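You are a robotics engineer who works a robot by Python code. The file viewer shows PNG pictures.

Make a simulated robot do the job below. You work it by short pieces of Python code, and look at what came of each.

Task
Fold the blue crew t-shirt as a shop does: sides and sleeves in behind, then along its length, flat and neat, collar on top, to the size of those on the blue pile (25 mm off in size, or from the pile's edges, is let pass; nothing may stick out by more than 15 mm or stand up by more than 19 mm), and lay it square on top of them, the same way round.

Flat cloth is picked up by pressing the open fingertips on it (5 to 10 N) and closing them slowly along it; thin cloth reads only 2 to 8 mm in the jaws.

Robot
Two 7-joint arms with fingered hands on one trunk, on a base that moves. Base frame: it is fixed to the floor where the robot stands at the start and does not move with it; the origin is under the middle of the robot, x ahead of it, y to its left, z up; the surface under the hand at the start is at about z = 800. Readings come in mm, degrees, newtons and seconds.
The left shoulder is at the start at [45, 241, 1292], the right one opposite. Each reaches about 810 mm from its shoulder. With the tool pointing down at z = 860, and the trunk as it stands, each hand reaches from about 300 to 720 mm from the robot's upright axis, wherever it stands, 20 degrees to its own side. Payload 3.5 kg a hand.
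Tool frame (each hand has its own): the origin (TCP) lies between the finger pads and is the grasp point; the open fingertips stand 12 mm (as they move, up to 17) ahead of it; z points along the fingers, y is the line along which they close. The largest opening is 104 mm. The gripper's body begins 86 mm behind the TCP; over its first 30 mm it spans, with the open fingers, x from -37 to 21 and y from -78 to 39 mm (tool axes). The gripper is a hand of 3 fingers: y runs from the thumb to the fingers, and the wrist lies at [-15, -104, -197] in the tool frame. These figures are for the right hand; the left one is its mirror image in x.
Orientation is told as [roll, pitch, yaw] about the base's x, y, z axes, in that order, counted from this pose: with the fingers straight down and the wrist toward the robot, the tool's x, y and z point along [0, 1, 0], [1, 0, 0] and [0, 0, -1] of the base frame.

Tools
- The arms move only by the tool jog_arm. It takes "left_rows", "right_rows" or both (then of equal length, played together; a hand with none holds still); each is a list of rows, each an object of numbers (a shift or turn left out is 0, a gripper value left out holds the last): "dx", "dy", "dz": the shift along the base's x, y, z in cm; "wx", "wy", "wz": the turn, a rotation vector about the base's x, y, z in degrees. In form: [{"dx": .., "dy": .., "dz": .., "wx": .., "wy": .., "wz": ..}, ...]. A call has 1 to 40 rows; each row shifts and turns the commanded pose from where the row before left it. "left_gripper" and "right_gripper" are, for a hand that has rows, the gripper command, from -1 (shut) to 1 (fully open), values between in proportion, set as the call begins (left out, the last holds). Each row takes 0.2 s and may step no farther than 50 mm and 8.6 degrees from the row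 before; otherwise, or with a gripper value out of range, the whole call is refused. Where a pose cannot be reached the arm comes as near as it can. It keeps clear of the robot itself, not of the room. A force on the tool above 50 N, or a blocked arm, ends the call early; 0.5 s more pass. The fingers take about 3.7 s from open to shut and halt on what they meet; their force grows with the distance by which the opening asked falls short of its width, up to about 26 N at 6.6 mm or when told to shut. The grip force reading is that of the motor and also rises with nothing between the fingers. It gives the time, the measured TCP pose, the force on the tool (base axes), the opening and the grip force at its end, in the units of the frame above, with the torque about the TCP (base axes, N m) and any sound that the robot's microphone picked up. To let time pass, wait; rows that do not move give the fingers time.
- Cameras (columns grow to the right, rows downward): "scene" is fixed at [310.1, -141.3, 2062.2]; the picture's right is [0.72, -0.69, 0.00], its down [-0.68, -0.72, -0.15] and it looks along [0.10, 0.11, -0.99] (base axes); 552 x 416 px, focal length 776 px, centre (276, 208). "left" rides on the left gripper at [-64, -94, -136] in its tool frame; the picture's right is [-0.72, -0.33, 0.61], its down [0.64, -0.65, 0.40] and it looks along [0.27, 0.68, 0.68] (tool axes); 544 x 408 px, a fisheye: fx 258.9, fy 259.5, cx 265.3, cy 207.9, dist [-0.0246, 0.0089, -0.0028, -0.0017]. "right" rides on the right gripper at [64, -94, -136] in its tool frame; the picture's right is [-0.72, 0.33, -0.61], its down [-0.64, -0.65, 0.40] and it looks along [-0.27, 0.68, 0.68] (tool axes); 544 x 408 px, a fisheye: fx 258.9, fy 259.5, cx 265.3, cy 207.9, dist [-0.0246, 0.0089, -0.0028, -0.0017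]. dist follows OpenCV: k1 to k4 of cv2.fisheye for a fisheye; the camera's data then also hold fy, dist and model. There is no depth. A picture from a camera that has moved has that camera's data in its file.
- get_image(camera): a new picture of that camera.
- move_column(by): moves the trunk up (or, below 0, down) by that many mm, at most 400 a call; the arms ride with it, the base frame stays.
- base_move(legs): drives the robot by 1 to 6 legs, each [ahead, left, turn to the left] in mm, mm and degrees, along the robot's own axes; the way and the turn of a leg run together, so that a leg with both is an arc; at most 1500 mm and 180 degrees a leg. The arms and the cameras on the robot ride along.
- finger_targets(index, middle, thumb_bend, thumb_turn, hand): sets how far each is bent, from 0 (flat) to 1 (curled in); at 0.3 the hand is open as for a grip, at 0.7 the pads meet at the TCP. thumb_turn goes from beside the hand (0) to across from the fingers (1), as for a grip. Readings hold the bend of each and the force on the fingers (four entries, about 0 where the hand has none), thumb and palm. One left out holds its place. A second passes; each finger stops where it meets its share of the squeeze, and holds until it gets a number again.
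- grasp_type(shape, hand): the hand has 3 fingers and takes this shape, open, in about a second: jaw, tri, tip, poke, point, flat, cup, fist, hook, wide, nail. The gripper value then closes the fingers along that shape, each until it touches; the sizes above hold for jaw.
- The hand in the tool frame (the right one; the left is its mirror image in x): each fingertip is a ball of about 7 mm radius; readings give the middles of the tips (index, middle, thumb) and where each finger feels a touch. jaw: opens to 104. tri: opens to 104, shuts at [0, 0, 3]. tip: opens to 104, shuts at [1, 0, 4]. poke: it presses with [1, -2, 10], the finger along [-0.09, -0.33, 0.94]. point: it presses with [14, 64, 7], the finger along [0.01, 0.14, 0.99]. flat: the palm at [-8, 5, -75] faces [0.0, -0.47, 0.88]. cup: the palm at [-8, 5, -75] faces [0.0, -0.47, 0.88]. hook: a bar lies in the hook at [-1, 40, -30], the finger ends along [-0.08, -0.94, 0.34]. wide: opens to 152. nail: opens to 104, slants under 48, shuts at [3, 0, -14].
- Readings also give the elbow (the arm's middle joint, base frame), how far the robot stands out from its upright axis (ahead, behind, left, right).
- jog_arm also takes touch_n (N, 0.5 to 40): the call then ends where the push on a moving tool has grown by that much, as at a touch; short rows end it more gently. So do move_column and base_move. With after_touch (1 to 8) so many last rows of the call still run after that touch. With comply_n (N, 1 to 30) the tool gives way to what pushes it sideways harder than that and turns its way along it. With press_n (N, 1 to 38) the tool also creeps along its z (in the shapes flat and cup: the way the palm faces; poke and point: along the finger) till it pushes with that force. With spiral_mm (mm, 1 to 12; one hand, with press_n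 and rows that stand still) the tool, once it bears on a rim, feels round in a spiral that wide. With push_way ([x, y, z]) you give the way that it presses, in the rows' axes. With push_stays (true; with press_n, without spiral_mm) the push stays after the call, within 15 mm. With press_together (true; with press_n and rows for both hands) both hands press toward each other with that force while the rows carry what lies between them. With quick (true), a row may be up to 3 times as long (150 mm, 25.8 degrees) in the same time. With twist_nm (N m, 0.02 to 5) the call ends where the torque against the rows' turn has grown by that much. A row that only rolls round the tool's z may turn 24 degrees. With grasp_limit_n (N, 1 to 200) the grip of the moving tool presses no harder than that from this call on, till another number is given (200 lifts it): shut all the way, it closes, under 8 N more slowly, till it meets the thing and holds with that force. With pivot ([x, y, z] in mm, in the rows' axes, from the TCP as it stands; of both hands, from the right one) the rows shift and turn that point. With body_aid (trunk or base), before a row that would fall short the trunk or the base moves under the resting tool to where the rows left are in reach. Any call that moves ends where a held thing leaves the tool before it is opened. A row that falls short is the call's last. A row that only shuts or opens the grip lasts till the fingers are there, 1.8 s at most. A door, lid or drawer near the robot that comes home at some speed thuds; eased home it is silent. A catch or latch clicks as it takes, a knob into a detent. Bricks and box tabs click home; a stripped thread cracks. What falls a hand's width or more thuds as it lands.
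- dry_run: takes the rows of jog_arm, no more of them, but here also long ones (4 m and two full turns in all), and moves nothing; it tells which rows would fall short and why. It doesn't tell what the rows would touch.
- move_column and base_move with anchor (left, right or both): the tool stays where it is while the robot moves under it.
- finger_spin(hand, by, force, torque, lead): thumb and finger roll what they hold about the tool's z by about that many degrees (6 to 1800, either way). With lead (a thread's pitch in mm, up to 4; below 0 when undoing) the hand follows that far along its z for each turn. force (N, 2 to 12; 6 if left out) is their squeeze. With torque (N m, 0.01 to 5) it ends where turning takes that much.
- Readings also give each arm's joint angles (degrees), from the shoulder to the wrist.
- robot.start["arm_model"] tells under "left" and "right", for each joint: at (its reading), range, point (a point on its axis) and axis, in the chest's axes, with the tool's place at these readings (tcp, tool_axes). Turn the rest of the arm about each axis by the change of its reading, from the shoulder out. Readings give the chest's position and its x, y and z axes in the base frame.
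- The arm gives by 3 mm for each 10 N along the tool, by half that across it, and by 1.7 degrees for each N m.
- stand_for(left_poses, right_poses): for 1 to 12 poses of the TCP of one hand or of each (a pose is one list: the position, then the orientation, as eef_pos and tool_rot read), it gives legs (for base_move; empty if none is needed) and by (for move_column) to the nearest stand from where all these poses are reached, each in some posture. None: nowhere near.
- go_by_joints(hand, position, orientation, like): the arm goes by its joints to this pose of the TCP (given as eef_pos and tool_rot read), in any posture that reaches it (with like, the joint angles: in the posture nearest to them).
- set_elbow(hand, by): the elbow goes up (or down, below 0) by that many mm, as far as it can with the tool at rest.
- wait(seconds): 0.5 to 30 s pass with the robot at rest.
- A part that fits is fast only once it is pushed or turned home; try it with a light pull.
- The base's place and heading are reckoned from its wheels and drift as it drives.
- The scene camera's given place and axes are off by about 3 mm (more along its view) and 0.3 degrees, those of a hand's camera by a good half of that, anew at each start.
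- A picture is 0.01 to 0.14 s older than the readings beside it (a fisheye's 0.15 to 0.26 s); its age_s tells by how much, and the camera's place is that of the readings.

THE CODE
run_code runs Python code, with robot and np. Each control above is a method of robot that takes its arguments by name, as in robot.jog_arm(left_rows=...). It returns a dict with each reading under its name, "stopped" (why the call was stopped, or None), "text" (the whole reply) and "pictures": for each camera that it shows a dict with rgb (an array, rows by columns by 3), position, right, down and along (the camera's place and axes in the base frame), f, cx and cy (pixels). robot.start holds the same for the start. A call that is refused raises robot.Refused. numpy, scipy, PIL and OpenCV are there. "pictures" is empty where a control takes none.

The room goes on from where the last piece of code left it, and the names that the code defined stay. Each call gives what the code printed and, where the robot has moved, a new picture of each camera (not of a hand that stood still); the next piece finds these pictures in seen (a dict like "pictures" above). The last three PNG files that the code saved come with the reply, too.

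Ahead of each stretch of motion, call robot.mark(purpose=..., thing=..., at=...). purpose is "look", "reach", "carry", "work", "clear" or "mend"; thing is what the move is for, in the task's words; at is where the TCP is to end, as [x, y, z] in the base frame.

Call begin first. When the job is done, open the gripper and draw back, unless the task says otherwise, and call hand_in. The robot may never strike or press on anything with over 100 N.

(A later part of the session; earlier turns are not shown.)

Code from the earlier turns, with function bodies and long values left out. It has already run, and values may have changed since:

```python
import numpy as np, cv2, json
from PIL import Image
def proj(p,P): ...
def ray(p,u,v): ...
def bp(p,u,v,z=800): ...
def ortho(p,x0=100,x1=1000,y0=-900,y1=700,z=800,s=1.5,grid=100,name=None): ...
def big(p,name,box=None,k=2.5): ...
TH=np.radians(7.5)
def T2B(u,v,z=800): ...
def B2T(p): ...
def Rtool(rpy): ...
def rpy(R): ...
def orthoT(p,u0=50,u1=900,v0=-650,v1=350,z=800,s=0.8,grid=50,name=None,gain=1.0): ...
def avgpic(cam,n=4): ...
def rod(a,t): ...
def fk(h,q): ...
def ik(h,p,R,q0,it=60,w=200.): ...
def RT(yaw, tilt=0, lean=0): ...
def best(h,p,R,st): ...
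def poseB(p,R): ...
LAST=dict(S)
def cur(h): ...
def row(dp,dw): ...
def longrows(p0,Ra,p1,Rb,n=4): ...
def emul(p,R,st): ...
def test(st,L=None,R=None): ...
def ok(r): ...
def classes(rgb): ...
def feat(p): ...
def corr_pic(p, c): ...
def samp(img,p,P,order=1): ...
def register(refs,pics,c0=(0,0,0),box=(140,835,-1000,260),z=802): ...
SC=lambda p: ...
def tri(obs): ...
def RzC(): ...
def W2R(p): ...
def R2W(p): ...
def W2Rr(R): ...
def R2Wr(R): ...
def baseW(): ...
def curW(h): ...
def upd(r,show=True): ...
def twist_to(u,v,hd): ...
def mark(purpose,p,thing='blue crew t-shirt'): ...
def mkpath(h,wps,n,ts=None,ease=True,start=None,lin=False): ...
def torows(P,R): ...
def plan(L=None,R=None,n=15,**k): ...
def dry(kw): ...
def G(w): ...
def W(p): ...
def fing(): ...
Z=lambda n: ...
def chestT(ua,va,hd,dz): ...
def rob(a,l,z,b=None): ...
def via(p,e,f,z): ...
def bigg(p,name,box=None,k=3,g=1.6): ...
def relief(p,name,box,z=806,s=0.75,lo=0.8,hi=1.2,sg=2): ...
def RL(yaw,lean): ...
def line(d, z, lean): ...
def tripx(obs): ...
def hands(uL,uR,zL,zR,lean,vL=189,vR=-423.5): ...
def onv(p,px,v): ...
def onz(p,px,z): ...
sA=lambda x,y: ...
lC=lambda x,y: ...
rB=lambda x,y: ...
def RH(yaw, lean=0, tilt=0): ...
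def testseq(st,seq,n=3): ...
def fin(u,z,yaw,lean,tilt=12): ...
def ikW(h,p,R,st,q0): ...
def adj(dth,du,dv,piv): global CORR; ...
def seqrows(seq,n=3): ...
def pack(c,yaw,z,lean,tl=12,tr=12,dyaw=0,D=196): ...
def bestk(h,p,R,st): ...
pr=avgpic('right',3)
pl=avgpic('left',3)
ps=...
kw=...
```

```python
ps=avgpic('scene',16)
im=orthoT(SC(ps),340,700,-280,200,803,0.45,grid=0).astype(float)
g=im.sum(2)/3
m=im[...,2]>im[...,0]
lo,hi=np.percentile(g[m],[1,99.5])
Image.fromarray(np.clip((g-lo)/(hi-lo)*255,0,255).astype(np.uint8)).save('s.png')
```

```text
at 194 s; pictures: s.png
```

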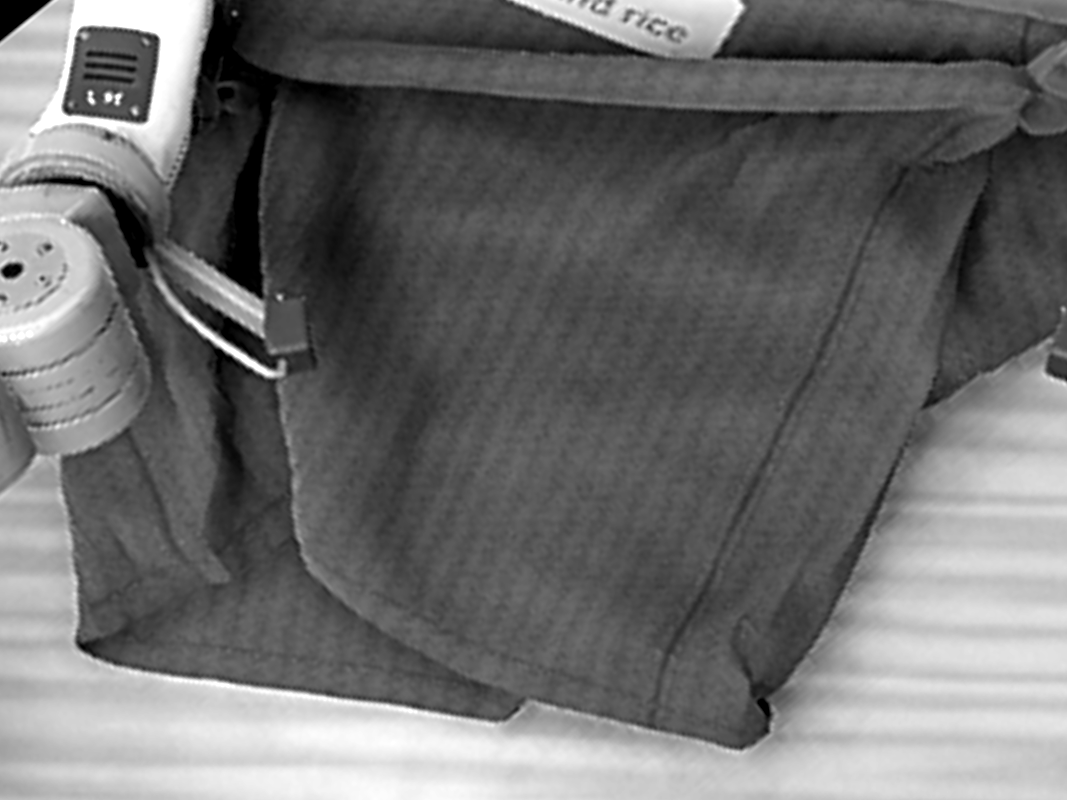

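```python
print([(j['range']) for j in robot.start['arm_model']['left']['joints']] if 'joints' in robot.start['arm_model']['left'] else robot.start['arm_model']['left'])
for yaw,tilt,lean in [(55,0,0),(65,0,0),(75,0,0),(75,8,0),(75,0,-8)]:
    print(yaw,tilt,lean)
    kw=plan(L=[((660,90,930),RH(-3,15)),((480,-40,950),RH(yaw*0.6,5,tilt)),((392,-96,815),RH(yaw,lean,tilt))],n=20)
    dry(kw)
```

```text
{'at': [105.2, 26.51, -80.24, 117.16, 68.53, -98.27, 87.15], 'range': [[-66.0, 170.0], [-23.0, 147.0], [-147.0, 147.0], [2.0, 144.0], [-164.0, 164.0], [-115.0, 115.0], [-172.0, 172.0]], 'point': [[20.0, 173.5, 0.0], [20.0, 240.5, 0.0], [98.1, 280.9, 21.2], [291.4, 349.8, 78.8], [313.4, 261.6, 101.0], [302.8, 74.5, 127.7], [338.8, 74.5, 86.1]], 'axis': [[0.0, -1.0, 0.0], [-0.2621, 0.0, 0.965], [-0.8636, -0.4463, -0.2346], [0.3314, -0.1517, -0.9312], [0.0561, 0.9884, -0.1411], [-0.7552, -0.0504, -0.6535], [-0.6543, -0.0004, 0.7562]], 'slides': [False, False, False, False, False, False, False], 'tcp': [420.3, 59.4, -62.1], 'tool_axes': [[-0.0008, 1.0, -0.0001], [0.9977, 0.0008, 0.0675], [0.0675, 0.0, -0.9977]]}
55 0 0
left_rows max step 32.2 4.3
every row is in reach
65 0 0
left_rows max step 32.2 5.0
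every row is in reach
75 0 0
left_rows max step 32.2 5.7
every row is in reach
75 8 0
left_rows max step 32.2 5.6
left hand would fall short: row 18, 19, 20 (row 18: joint 6, 7 at its end (1 is at the shoulder); short by 15.0 mm and 2.0 degrees; another posture of the arm reaches the last pose; with body_aid the robot looks for a place from which the rows are in reach)
75 0 -8
left_rows max step 32.2 5.7
every row is in reach
at 194 s; pictures: scene
```

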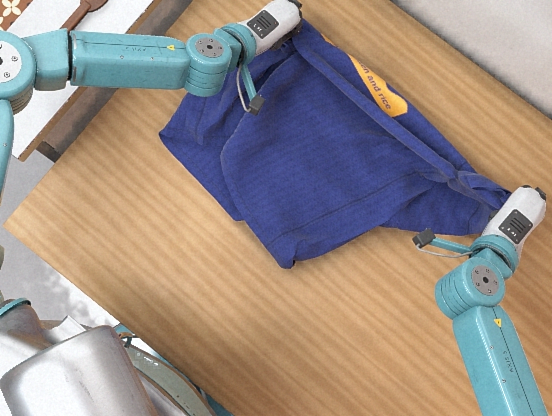

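```python
mark('mend',(392,-96,815))
robot.jog_arm(left_rows=Z(6),left_gripper=G(38))
kw=plan(L=[((655,90,925),RH(-3,15)),((480,-30,945),RH(35,5)),((385,-96,868),RH(65,0))],n=20)
if dry(kw):
    r=upd(robot.jog_arm(**kw))
    pl=avgpic('left',4)
    orthoT(W(pl),340,500,-200,0,803,0.2,grid=20,name='l.png',gain=1.3)
```

```text
left_rows max step 28.2 5.1
every row is in reach
t 202.0 stopped None baseW [ -24.9 -109.3   -1. ] chest [  43. -115. 1142.] pitch 10.6
  left [384.5 -95.8 868.7] rot [ 0.   0.2 65. ] F [ 0.5 -0.2  0.6] w 39.6 gf 0.0 elb [ 366.   82. 1147.] q [ 104   -2 -106  102   83 -109  169]
  right [ 649.4 -350.3  930.2] rot [ -0.2 -22.2  -5.2] F [0.3 0.4 0.7] w 0.0 gf 25.8 elb [ 293. -549. 1142.] q [ 104   44 -106   98   28  -56   87]
at 202 s; pictures: scene, left, l.png
```

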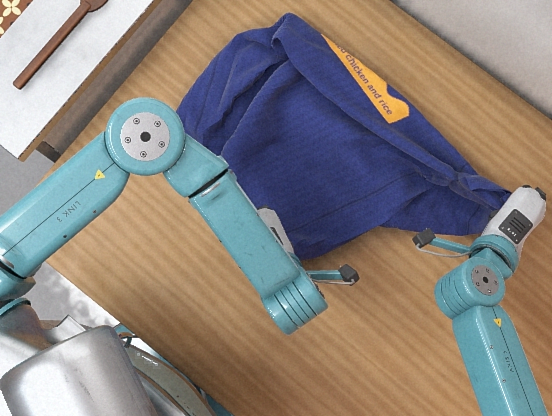

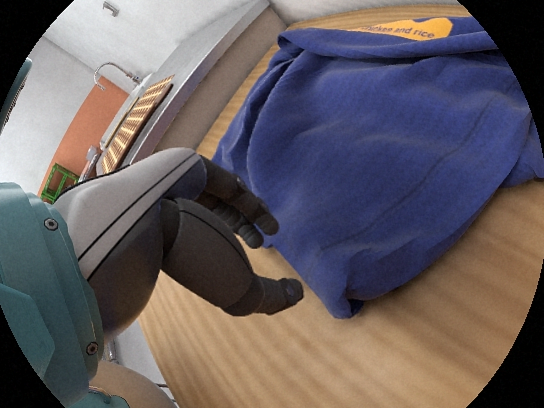

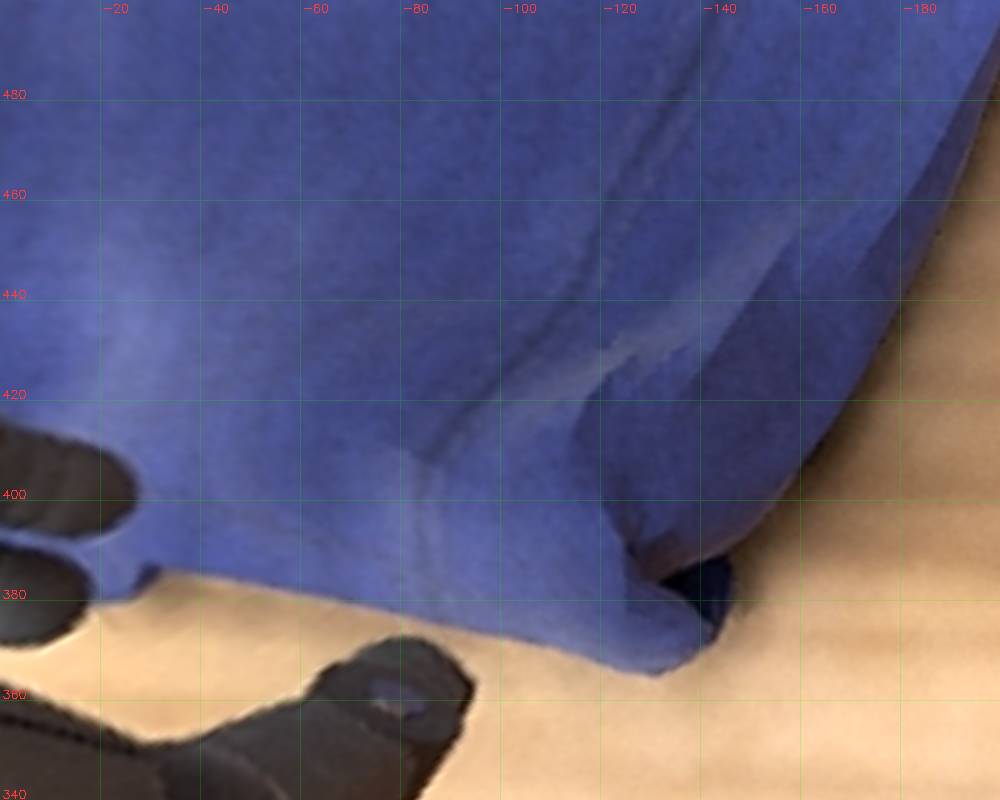

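```python
kw=plan(L=[((390,-90,823),RH(63,0))],n=4)
if dry(kw):
    robot.jog_arm(**kw)
    r=upd(robot.jog_arm(left_rows=Z(7),press_n=7))
    Image.fromarray(r['pictures']['left']['rgb']).save('a.png') if 'left' in r['pictures'] else None
    r=upd(robot.jog_arm(left_rows=Z(10),press_n=7,left_gripper=-1))
    pl=avgpic('left',3); bigg(pl,'l.png',(200,170,420,350),4,1.6)
```

```text
left_rows max step 14.8 0.6
every row is in reach
t 205.8 stopped None baseW [ -24.9 -109.3   -1. ] chest [  43. -115. 1143.] pitch 10.6
  left [390.4 -89.5 814.1] rot [ 0.2  0.2 63.2] F [0.4 0.5 3.3] w 39.6 gf 0.0 elb [ 364.   86. 1105.] q [  96   -2 -110   99   74 -107  167]
  right [ 649.4 -350.3  930. ] rot [ -0.2 -22.2  -5.2] F [0.4 0.4 0.6] w 0.0 gf 26.0 elb [ 293. -549. 1143.] q [ 103   44 -106   98   28  -56   87]
t 209.7 stopped None baseW [ -24.9 -109.3   -1. ] chest [  43. -115. 1143.] pitch 10.6
  left [390.  -90.5 813.6] rot [-0.1  0.1 63.2] F [-1.6 -0.2  7.8] w 0.0 gf 25.8 elb [ 364.   85. 1104.] q [  96   -2 -110   99   74 -107  167]
  right [ 649.2 -350.3  930.2] rot [ -0.2 -22.2  -5.2] F [ 0.1 -0.   0.6] w 0.0 gf 26.3 elb [ 293. -549. 1143.] q [ 103   44 -106   98   28  -56   87]
at 210 s; pictures: scene, left, l.png
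```

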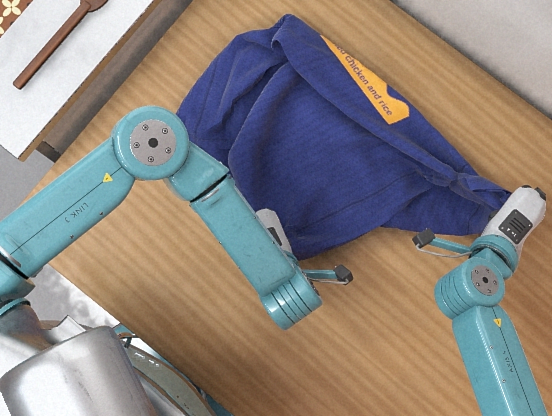

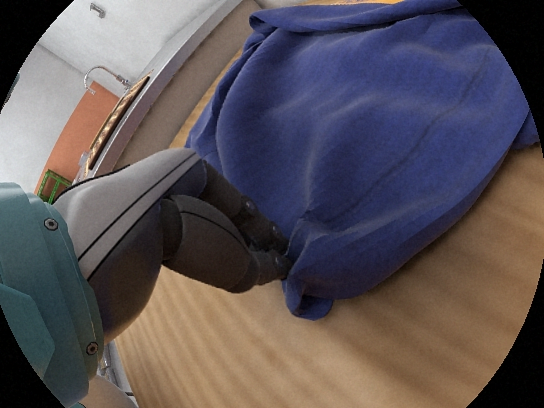

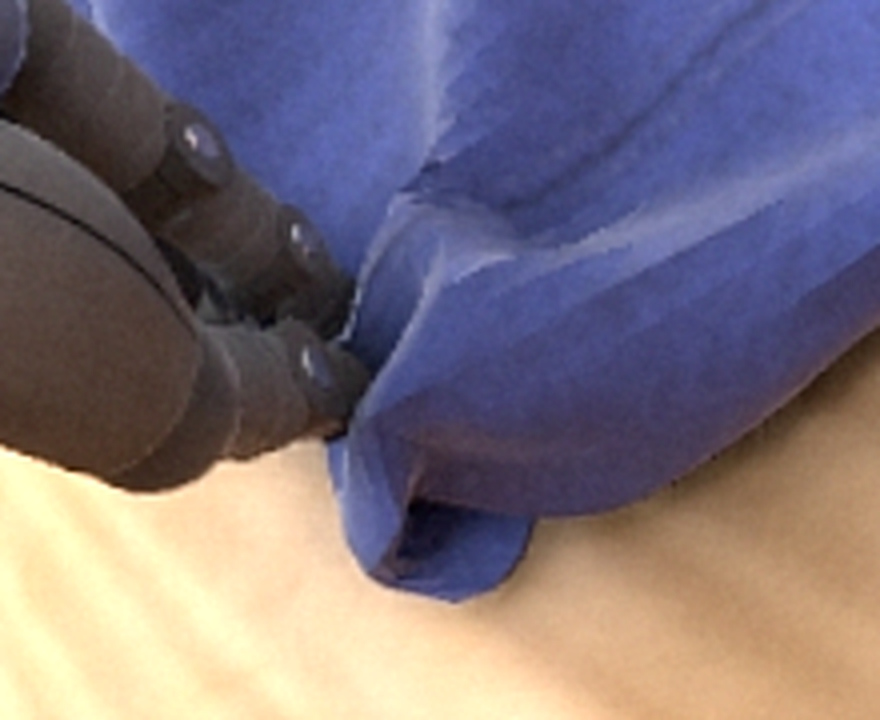

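```python
kw=plan(L=[((395,-70,900),RH(52,3)),((410,50,1080),RH(18,10)),((410,125,1200),RH(-3,15))],
        R=[((610,-350,980),RH(-5,20)),((480,-345,1110),RH(-3,17,-5)),((410,-335,1200),RH(0,15,-10))],n=22,ts=[0,0.2,0.68,1])
if dry(kw):
    mark('mend',(410,125,1200))
    r=upd(robot.jog_arm(**kw))
```

```text
left_rows max step 23.1 3.6
right_rows max step 19.8 1.1
every row is in reach
t 214.5 stopped None baseW [ -24.9 -109.3   -1. ] chest [  43. -115. 1143.] pitch 10.6
  left [ 410.2  125.8 1197.5] rot [  0.2 -15.   -2.9] F [ 0.3  0.2 -0.3] w 0.0 gf 26.0 elb [ 166.  388. 1252.] q [150  66 -91 131  88 -87  63]
  right [ 410.3 -335.  1199.2] rot [  9.8 -15.2   0.2] F [ 0.5  0.  -0.4] w 0.0 gf 26.2 elb [ 167. -620. 1239.] q [141  66 -82 130  88 -83  69]
at 215 s; pictures: scene, right, left
```

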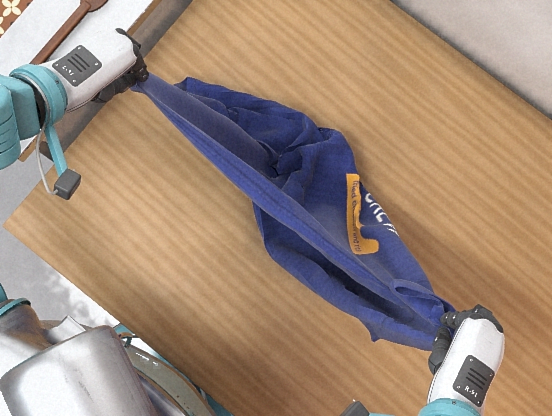

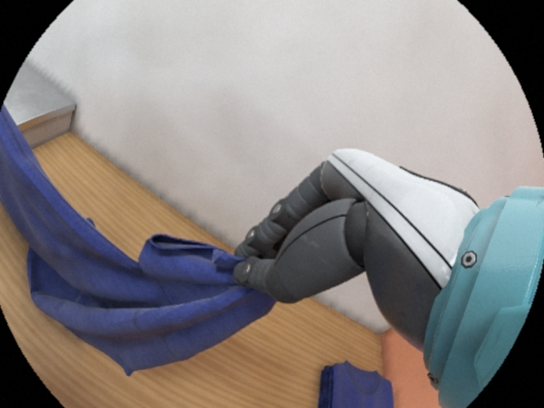

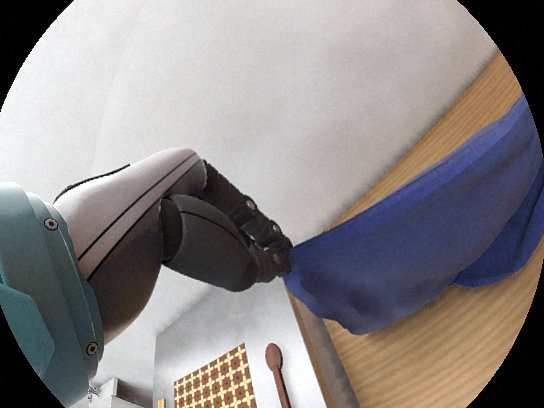

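```python
ps=avgpic('scene',6); pr=avgpic('right',3); pl=avgpic('left',3)
bigg(ps,'s.png',(120,50,480,370),3,1.5)
bigg(pr,'r.png',(0,100,300,400),3,1.6)
bigg(pl,'l.png',(250,80,544,360),3,1.4)
```

```text
at 216 s; pictures: s.png, r.png, l.png
```

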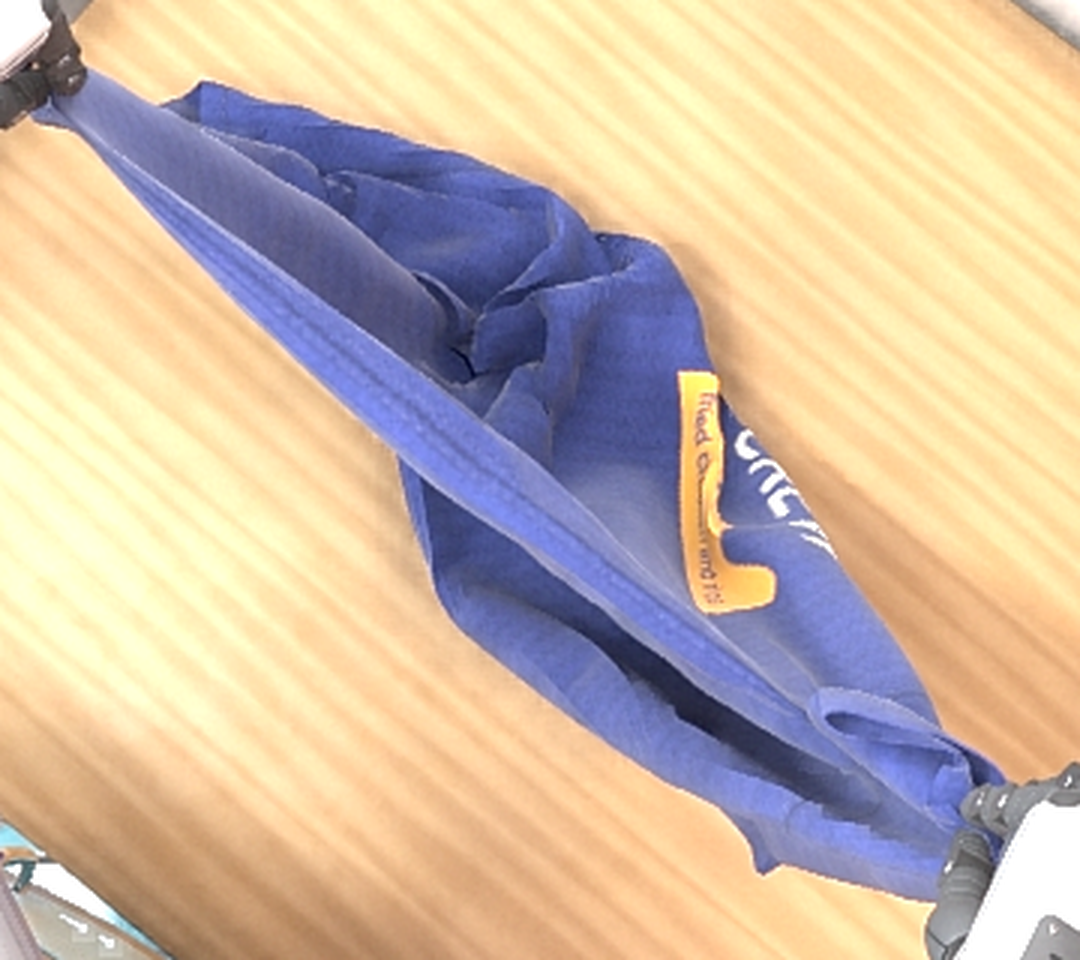

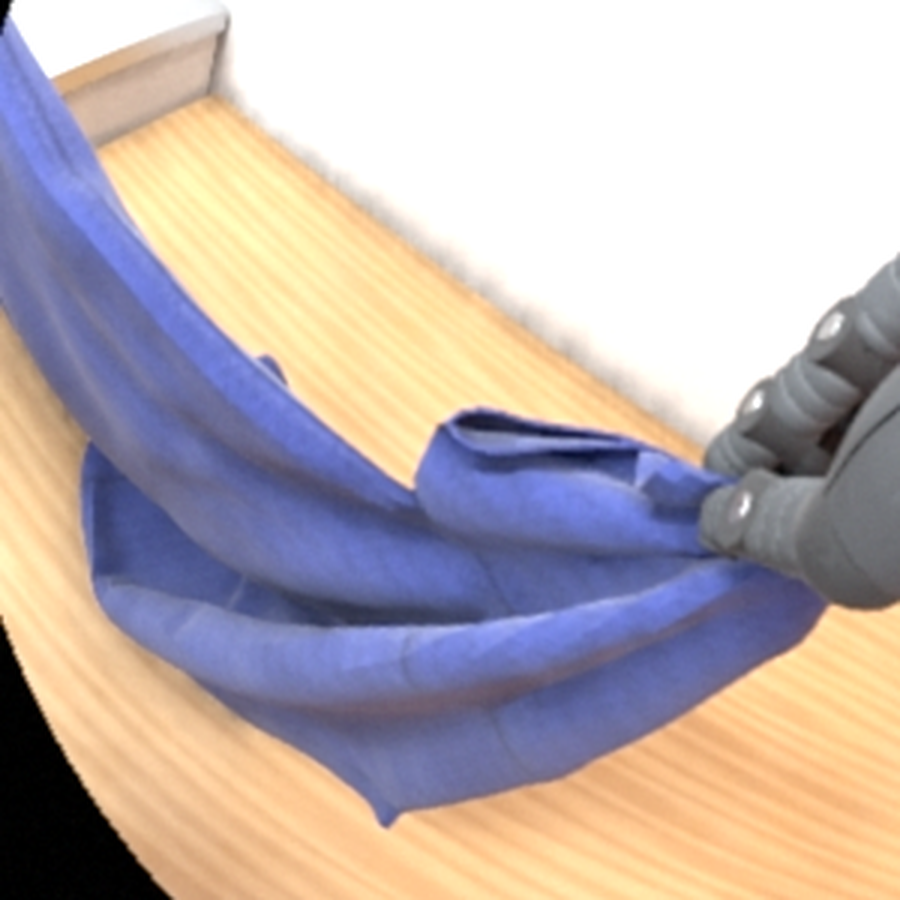

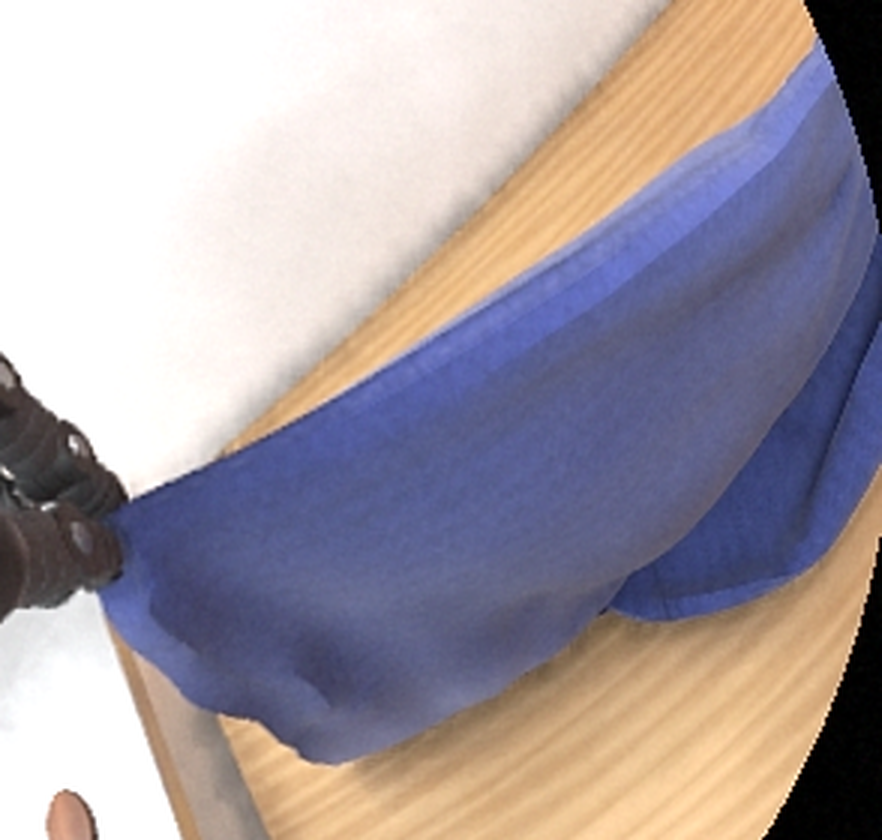

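```python
def onu(p,px,u):
    o=B2T(np.array(p['position']));d=B2T(ray(p,*px));return (o+d*(u-o[0])/d[0]).round()
for px in [(3,105),(33,155),(67,202),(100,234),(137,264),(150,237),(232,265)]: print(px,onu(W(pr),px,410))
for px in [(293,247),(350,217),(420,180),(480,135),(522,93)]: print(px,onu(W(pl),px,410))
print(tripx([(SC(ps),(120+765/3,50+873/3)),(W(pr),(388/3,100+826/3))]))
```

```text
(3, 105) [ 410.  -21. 1154.]
(33, 155) [ 410. -106. 1135.]
(67, 202) [ 410. -169. 1118.]
(100, 234) [ 410. -216. 1115.]
(137, 264) [ 410. -261. 1113.]
(150, 237) [ 410. -263. 1157.]
(232, 265) [ 410. -326. 1182.]
(293, 247) [ 410.  110. 1195.]
(350, 217) [ 410.   69. 1181.]
(420, 180) [ 410.   10. 1159.]
(480, 135) [ 410.  -68. 1139.]
(522, 93) [ 410. -167. 1122.]
(array([ 358.7, -312.2,  906.1]), [array([0.3, 0.1]), array([-0.3, -0. ])])
at 216 s; pictures: none, as the robot has not moved
```

```python
leg=twist_to(-360,-40,-1.0);print(leg)
mark('mend',(75,195,1198))
r=upd(robot.base_move(legs=[leg]))
```

```text
[-336.2372910078282, 63.46014138167733, -0.009999999999998899]
t 218.2 stopped None baseW [-359.7  -45.5   -0.6] chest [-293.  -47. 1143.] pitch 10.6
  left [  73.2  194.2 1197.3] rot [  0.2 -15.   -3.2] F [0.8 0.2 0. ] w 0.0 gf 26.4 elb [-171.  457. 1251.] q [150  66 -91 131  88 -87  63]
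  right [  74.5 -266.5 1200.1] rot [  9.9 -15.2   0.3] F [ 0.3  0.3 -0.1] w 0.0 gf 26.6 elb [-169. -552. 1239.] q [141  66 -82 130  88 -83  69]
at 219 s; pictures: scene, right, left
```

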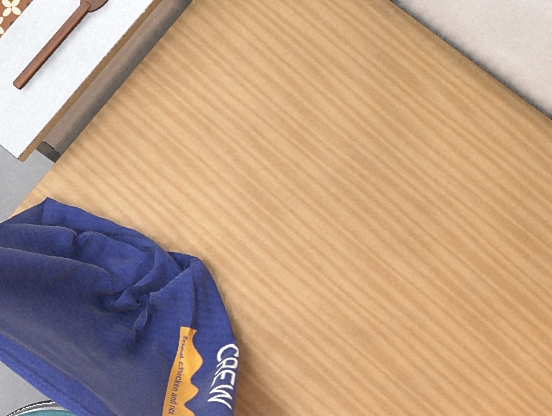

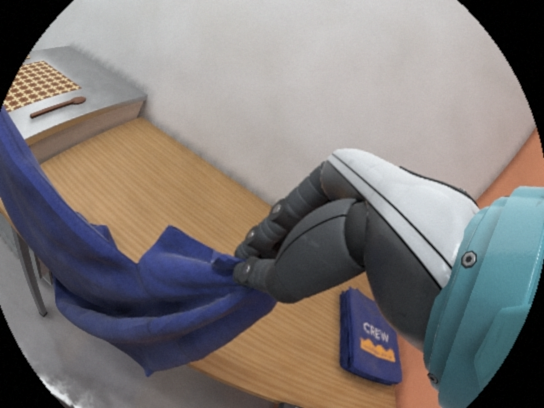

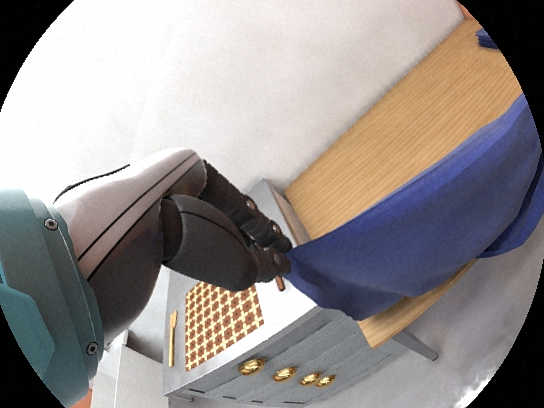

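```python
kw=plan(L=[((60,202,1440),RH(-3,35))],R=[((60,-277,1440),RH(0,35,-10))],n=13)
if dry(kw):
    mark('mend',(60,202,1440))
    r=upd(robot.jog_arm(**kw))
```

```text
left_rows max step 21.7 1.8
right_rows max step 21.5 1.8
every row is in reach
t 222.7 stopped None baseW [-360.1  -45.4   -0.6] chest [-293.  -47. 1143.] pitch 10.6
  left [  59.4  201.9 1440.3] rot [ -0.1 -35.2  -2.7] F [ 1.2  0.  -0.3] w 0.0 gf 26.3 elb [-159.  405. 1326.] q [157  50 -69  98  83 -99  46]
  right [  60.4 -276.6 1439.8] rot [  9.7 -35.2   0.1] F [0.7 1.2 0.1] w 0.0 gf 26.6 elb [-164. -502. 1321.] q [155  50 -69  98  86 -93  52]
at 223 s; pictures: scene, right, left
```

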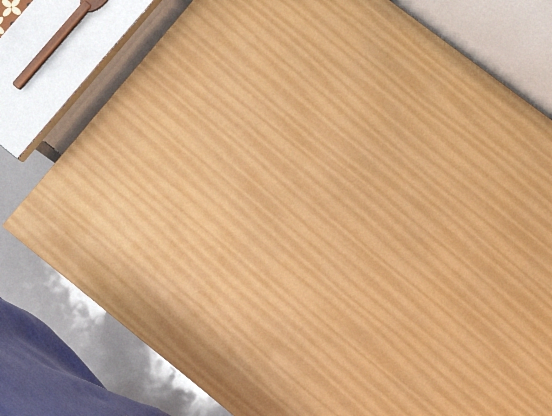

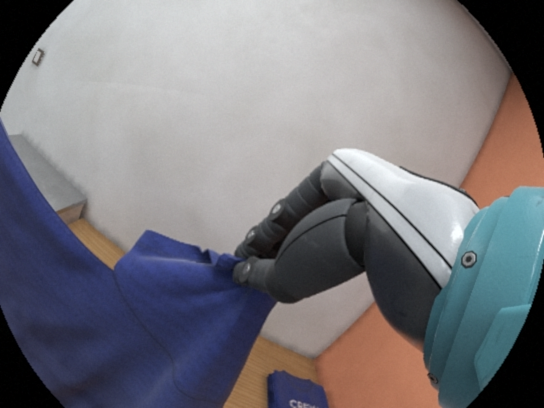

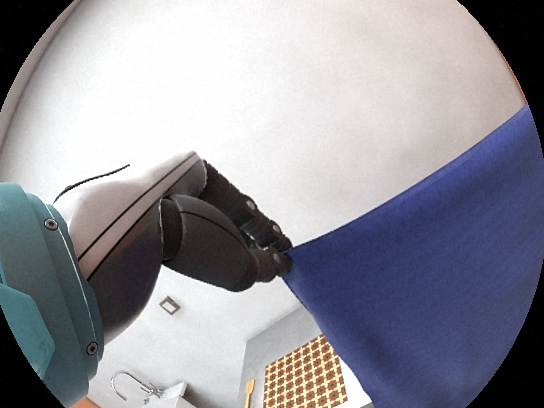

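```python
kw=plan(L=[((62,202,1065),RH(-5,5))],R=[((62,-277,1075),RH(0,5,-10))],n=16)
if dry(kw):
    mark('carry',(62,202,1065))
    r=upd(robot.jog_arm(**kw))
```

```text
left_rows max step 26.4 2.1
right_rows max step 25.7 2.1
every row is in reach
t 229.4 stopped None baseW [-360.1  -45.4   -0.6] chest [-293.  -47. 1143.] pitch 10.6
  left [  62.9  201.2 1064.2] rot [ 0.  -5.  -5.5] F [-0.  -0.2  0.2] w 0.0 gf 25.4 elb [-169.  475. 1187.] q [126  74 -87 142  78 -82  64]
  right [  61.4 -276.8 1074.5] rot [10.1 -4.9 -0.3] F [ 0.7 -0.   0. ] w 0.0 gf 25.7 elb [-178. -570. 1189.] q [126  74 -87 141  80 -78  73]
at 230 s; pictures: scene, right, left
```

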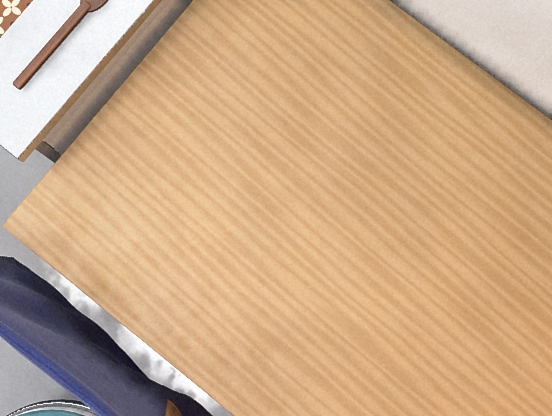

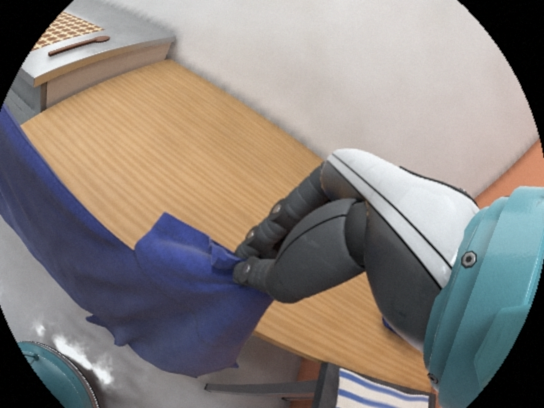

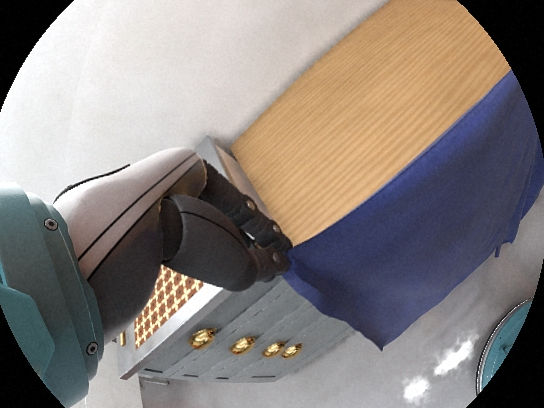

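```python
pr=avgpic('right',6); pl=avgpic('left',6); ps=avgpic('scene',4)
bigg(pr,'r.png',(0,100,300,400),3.5 if False else 4,1.9)
def orthoU(p,u,v0,v1,z0,z1,s=1.0,gain=1.8,grid=50):
    zs=np.arange(z1,z0,-s);vs=np.arange(v1,v0,-s)
    Zz,V=np.meshgrid(zs,vs,indexing='ij');U=np.full_like(V,u)
    X=U*np.cos(TH)-V*np.sin(TH);Y=U*np.sin(TH)+V*np.cos(TH)
    uv=proj(p,np.stack([X,Y,Zz],-1)).astype(np.float32)
    rgb=np.clip(p['rgb'].astype(float)*gain,0,255).astype(np.uint8)
    im=cv2.remap(rgb,uv[...,0]-0.5,uv[...,1]-0.5,cv2.INTER_CUBIC)
    for x in range(int(np.ceil(z0/grid)*grid),int(z1),grid): cv2.putText(im,str(x),(2,int((z1-x)/s)+4),0,0.4,(255,60,60),1)
    for y in range(int(np.ceil(v0/grid)*grid),int(v1),grid): cv2.putText(im,str(y),(int((v1-y)/s)-10,12),0,0.4,(255,60,60),1)
    return im
Image.fromarray(np.vstack([orthoU(W(pr),62,-550,350,300,1120,1.3),orthoU(W(pl),62,-550,350,300,1120,1.3)])).save('o.png')
```

```text
at 230 s; pictures: r.png, o.png
```

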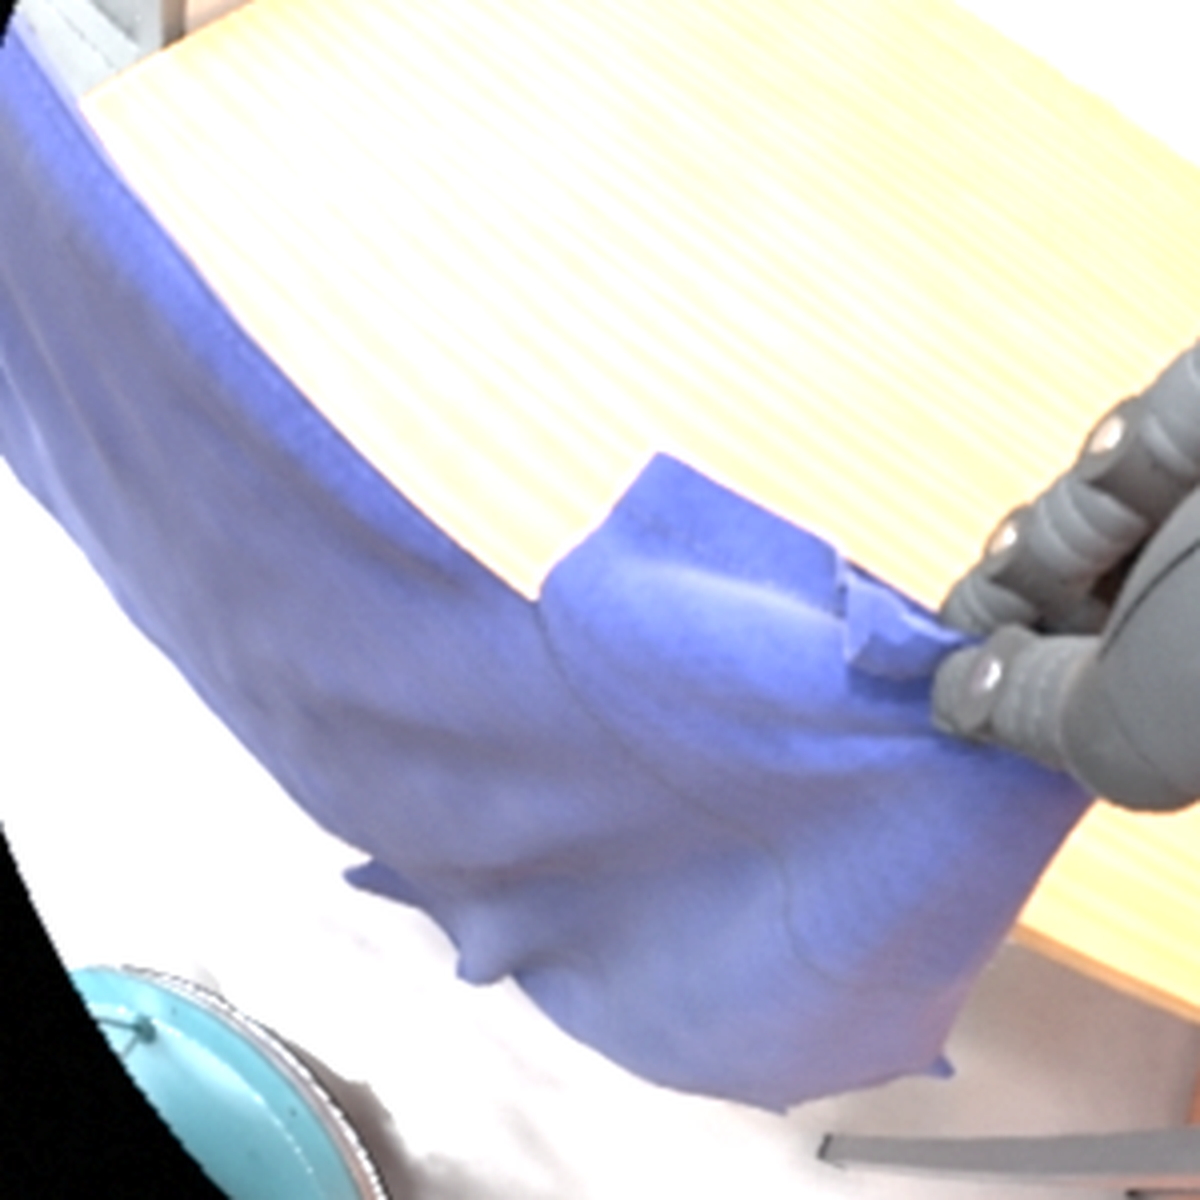

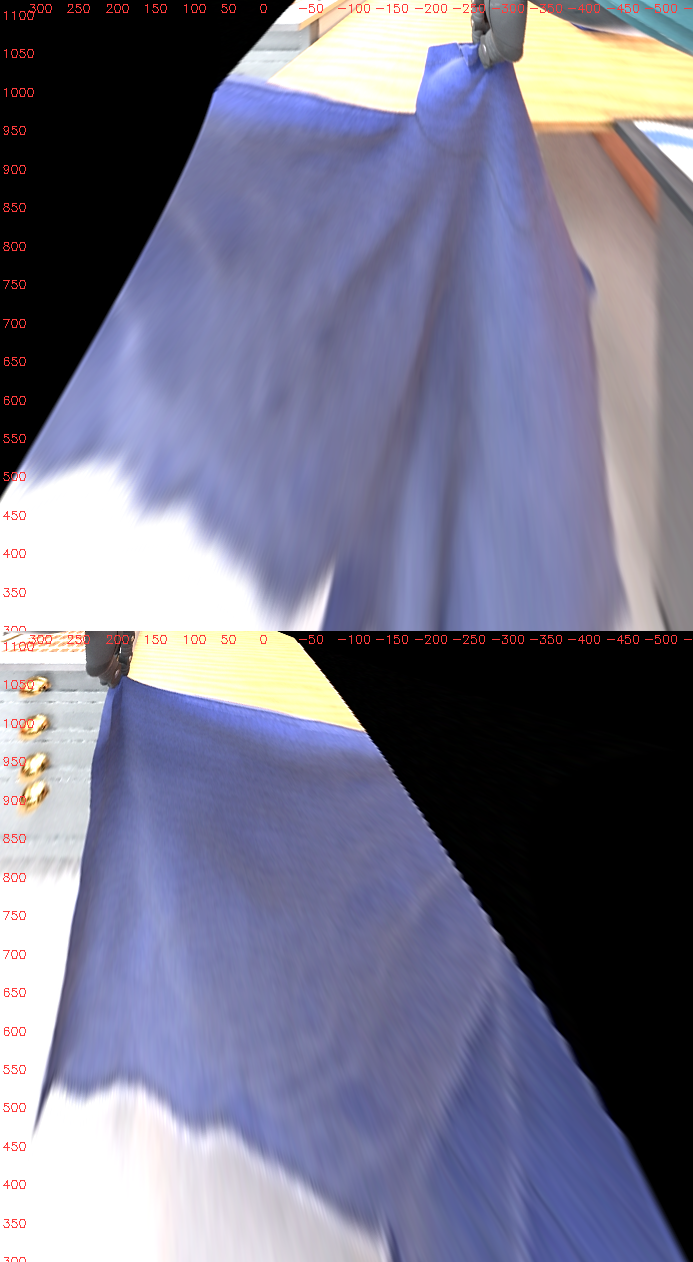

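```python
b=baseW()
for ahead,z,lean in [(790,960,35),(805,960,40),(770,960,30)]:
    u=b[0]+ahead
    kw=plan(L=[((70,125,1000),RH(-5,8)),((140,107,965),RH(-5,10)),((312,110,960),RH(-5,18)),((u,120,z),RH(-8,lean))],
            R=[((70,-354,1010),RH(0,8,-10)),((140,-372,975),RH(0,10,-10)),((312,-369,970),RH(0,18,-10)),((u,-359,z+10),RH(0,lean,-10))],n=30)
    dry(kw)
print({k:v for k,v in LAST.items() if 'stand' in k or 'out' in k})
```

```text
left_rows max step 19.9 2.4
right_rows max step 19.8 2.4
left hand would fall short: row 3, 4, 5, 7 (row 3: joint 4 at its end (1 is at the shoulder); short by 11.0 mm and 1.0 degrees; another posture of the arm reaches the last pose; with body_aid the robot looks for a place from which the rows are in reach)
left_rows max step 20.7 2.9
right_rows max step 20.6 2.8
left hand would fall short: row 3, 4, 5, 7 (row 3: joint 4 at its end (1 is at the shoulder); short by 17.0 mm and 1.0 degrees; another posture of the arm reaches the last pose; with body_aid the robot looks for a place from which the rows are in reach)
left_rows max step 19.1 2.0
right_rows max step 19.1 2.0
left hand would fall short: row 3, 4, 5, 7 (row 3: joint 4 at its end (1 is at the shoulder); short by 10.0 mm and 1.0 degrees; another posture of the arm reaches the last pose; with body_aid the robot looks for a place from which the rows are in reach)
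{'stands out': [470.0, 240.0, 580.0, 580.0], "left joints allow a turn about the tool's z of": [230.0, -130.0], "right joints allow a turn about the tool's z of": [130.0, -230.0]}
at 230 s; pictures: scene
```

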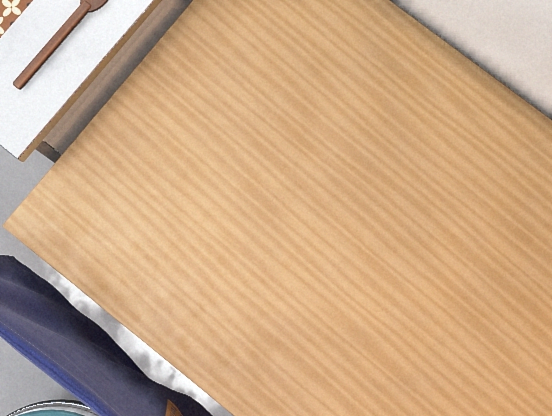

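```python
a=orthoT(W(pr),50,900,-1100,350,800,1.3,gain=1.1); b_=orthoT(W(pl),50,900,-1100,350,800,1.3,gain=1.1)
Image.fromarray(np.vstack([a,b_])).save('o.png')
kw=plan(L=[((90,130,1012),RH(-5,2)),((160,108,968),RH(-5,5)),((312,110,960),RH(-5,16))],
        R=[((90,-349,1020),RH(0,3,-10)),((160,-371,976),RH(0,5,-10)),((312,-369,968),RH(0,16,-10))],n=20)
dry(kw)
```

```text
left_rows max step 20.3 1.3
right_rows max step 20.4 1.3
every row is in reach
at 230 s; pictures: scene, o.png
```

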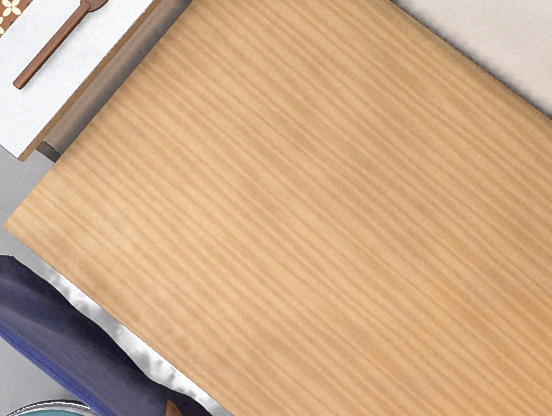

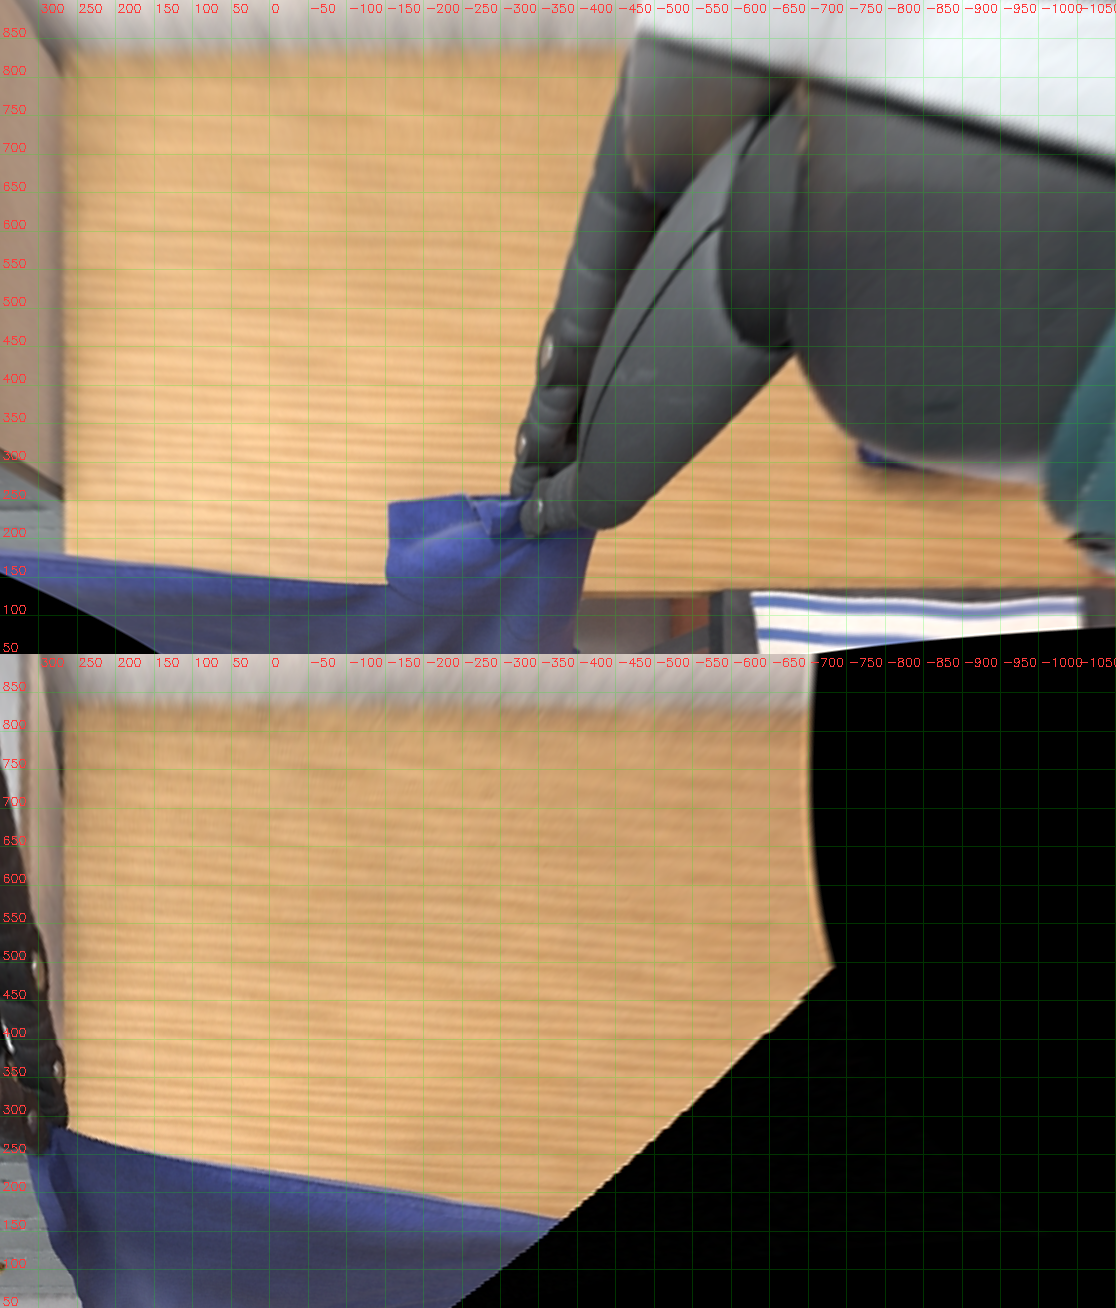

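```python
mark('carry',(312,110,960))
r=upd(robot.jog_arm(**kw))
```

```text
t 234.6 stopped None baseW [-360.1  -45.4   -0.6] chest [-293.  -47. 1143.] pitch 10.6
  left [311.6 109.9 960.4] rot [  0.1 -15.7  -5.1] F [-0.4  0.1 -0.2] w 0.0 gf 25.9 elb [ -15.  355. 1150.] q [104  38 -98  95  43 -57  70]
  right [ 312.3 -368.9  968.3] rot [ 10.  -15.7   0.1] F [-0.1  0.4 -0.7] w 0.0 gf 25.3 elb [ -95. -531. 1146.] q [104  58 -97  88  65 -36  46]
at 235 s; pictures: scene, right, left
```

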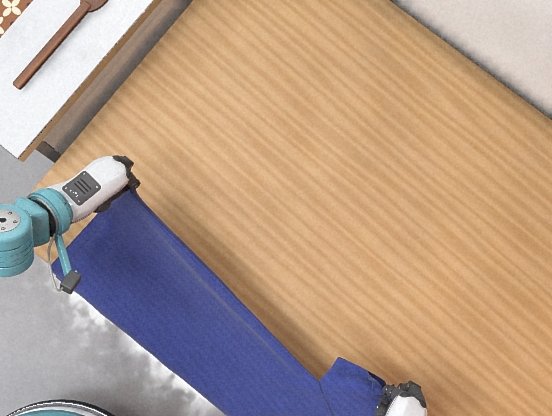

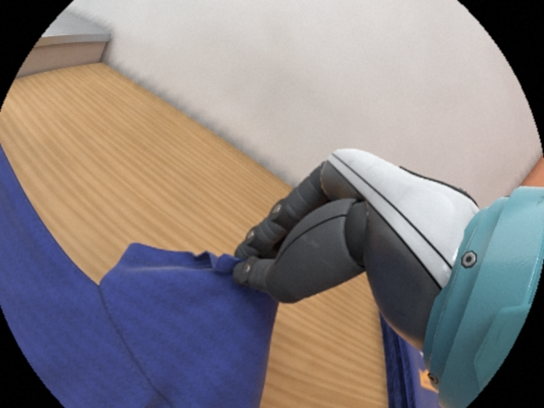

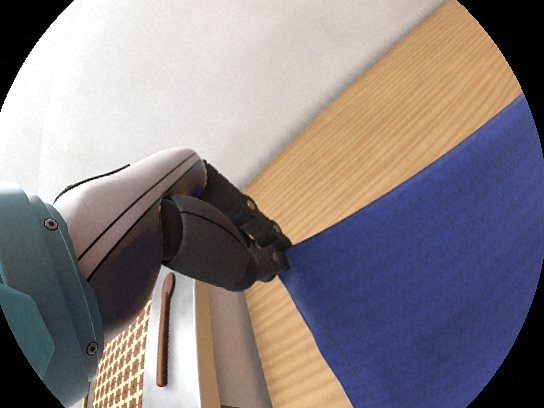

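```python
leg=twist_to(-25,-33,-0.6);print(leg)
mark('carry',(647,122,960))
r=upd(robot.base_move(legs=[leg]))
ps=avgpic('scene',4)
orthoT(SC(ps),100,850,-600,300,800,0.8,name='s.png',gain=1.3)
```

```text
[334.9652538859751, 15.89108415655899, -0.009999999999998344]
t 238.4 stopped None baseW [-24.2 -34.5   0.6] chest [  41.  -32. 1143.] pitch 10.6
  left [643.8 133.5 960.4] rot [  0.1 -15.7  -4.2] F [ 0.4  0.4 -0.1] w 0.0 gf 25.8 elb [ 314.  374. 1150.] q [104  38 -98  95  43 -57  70]
  right [ 651.4 -345.6  968.1] rot [ 10.  -15.8   0.9] F [-0.   0.4 -0.1] w 0.0 gf 25.5 elb [ 246. -513. 1146.] q [104  58 -97  89  65 -36  46]
at 239 s; pictures: scene, right, left, s.png
```

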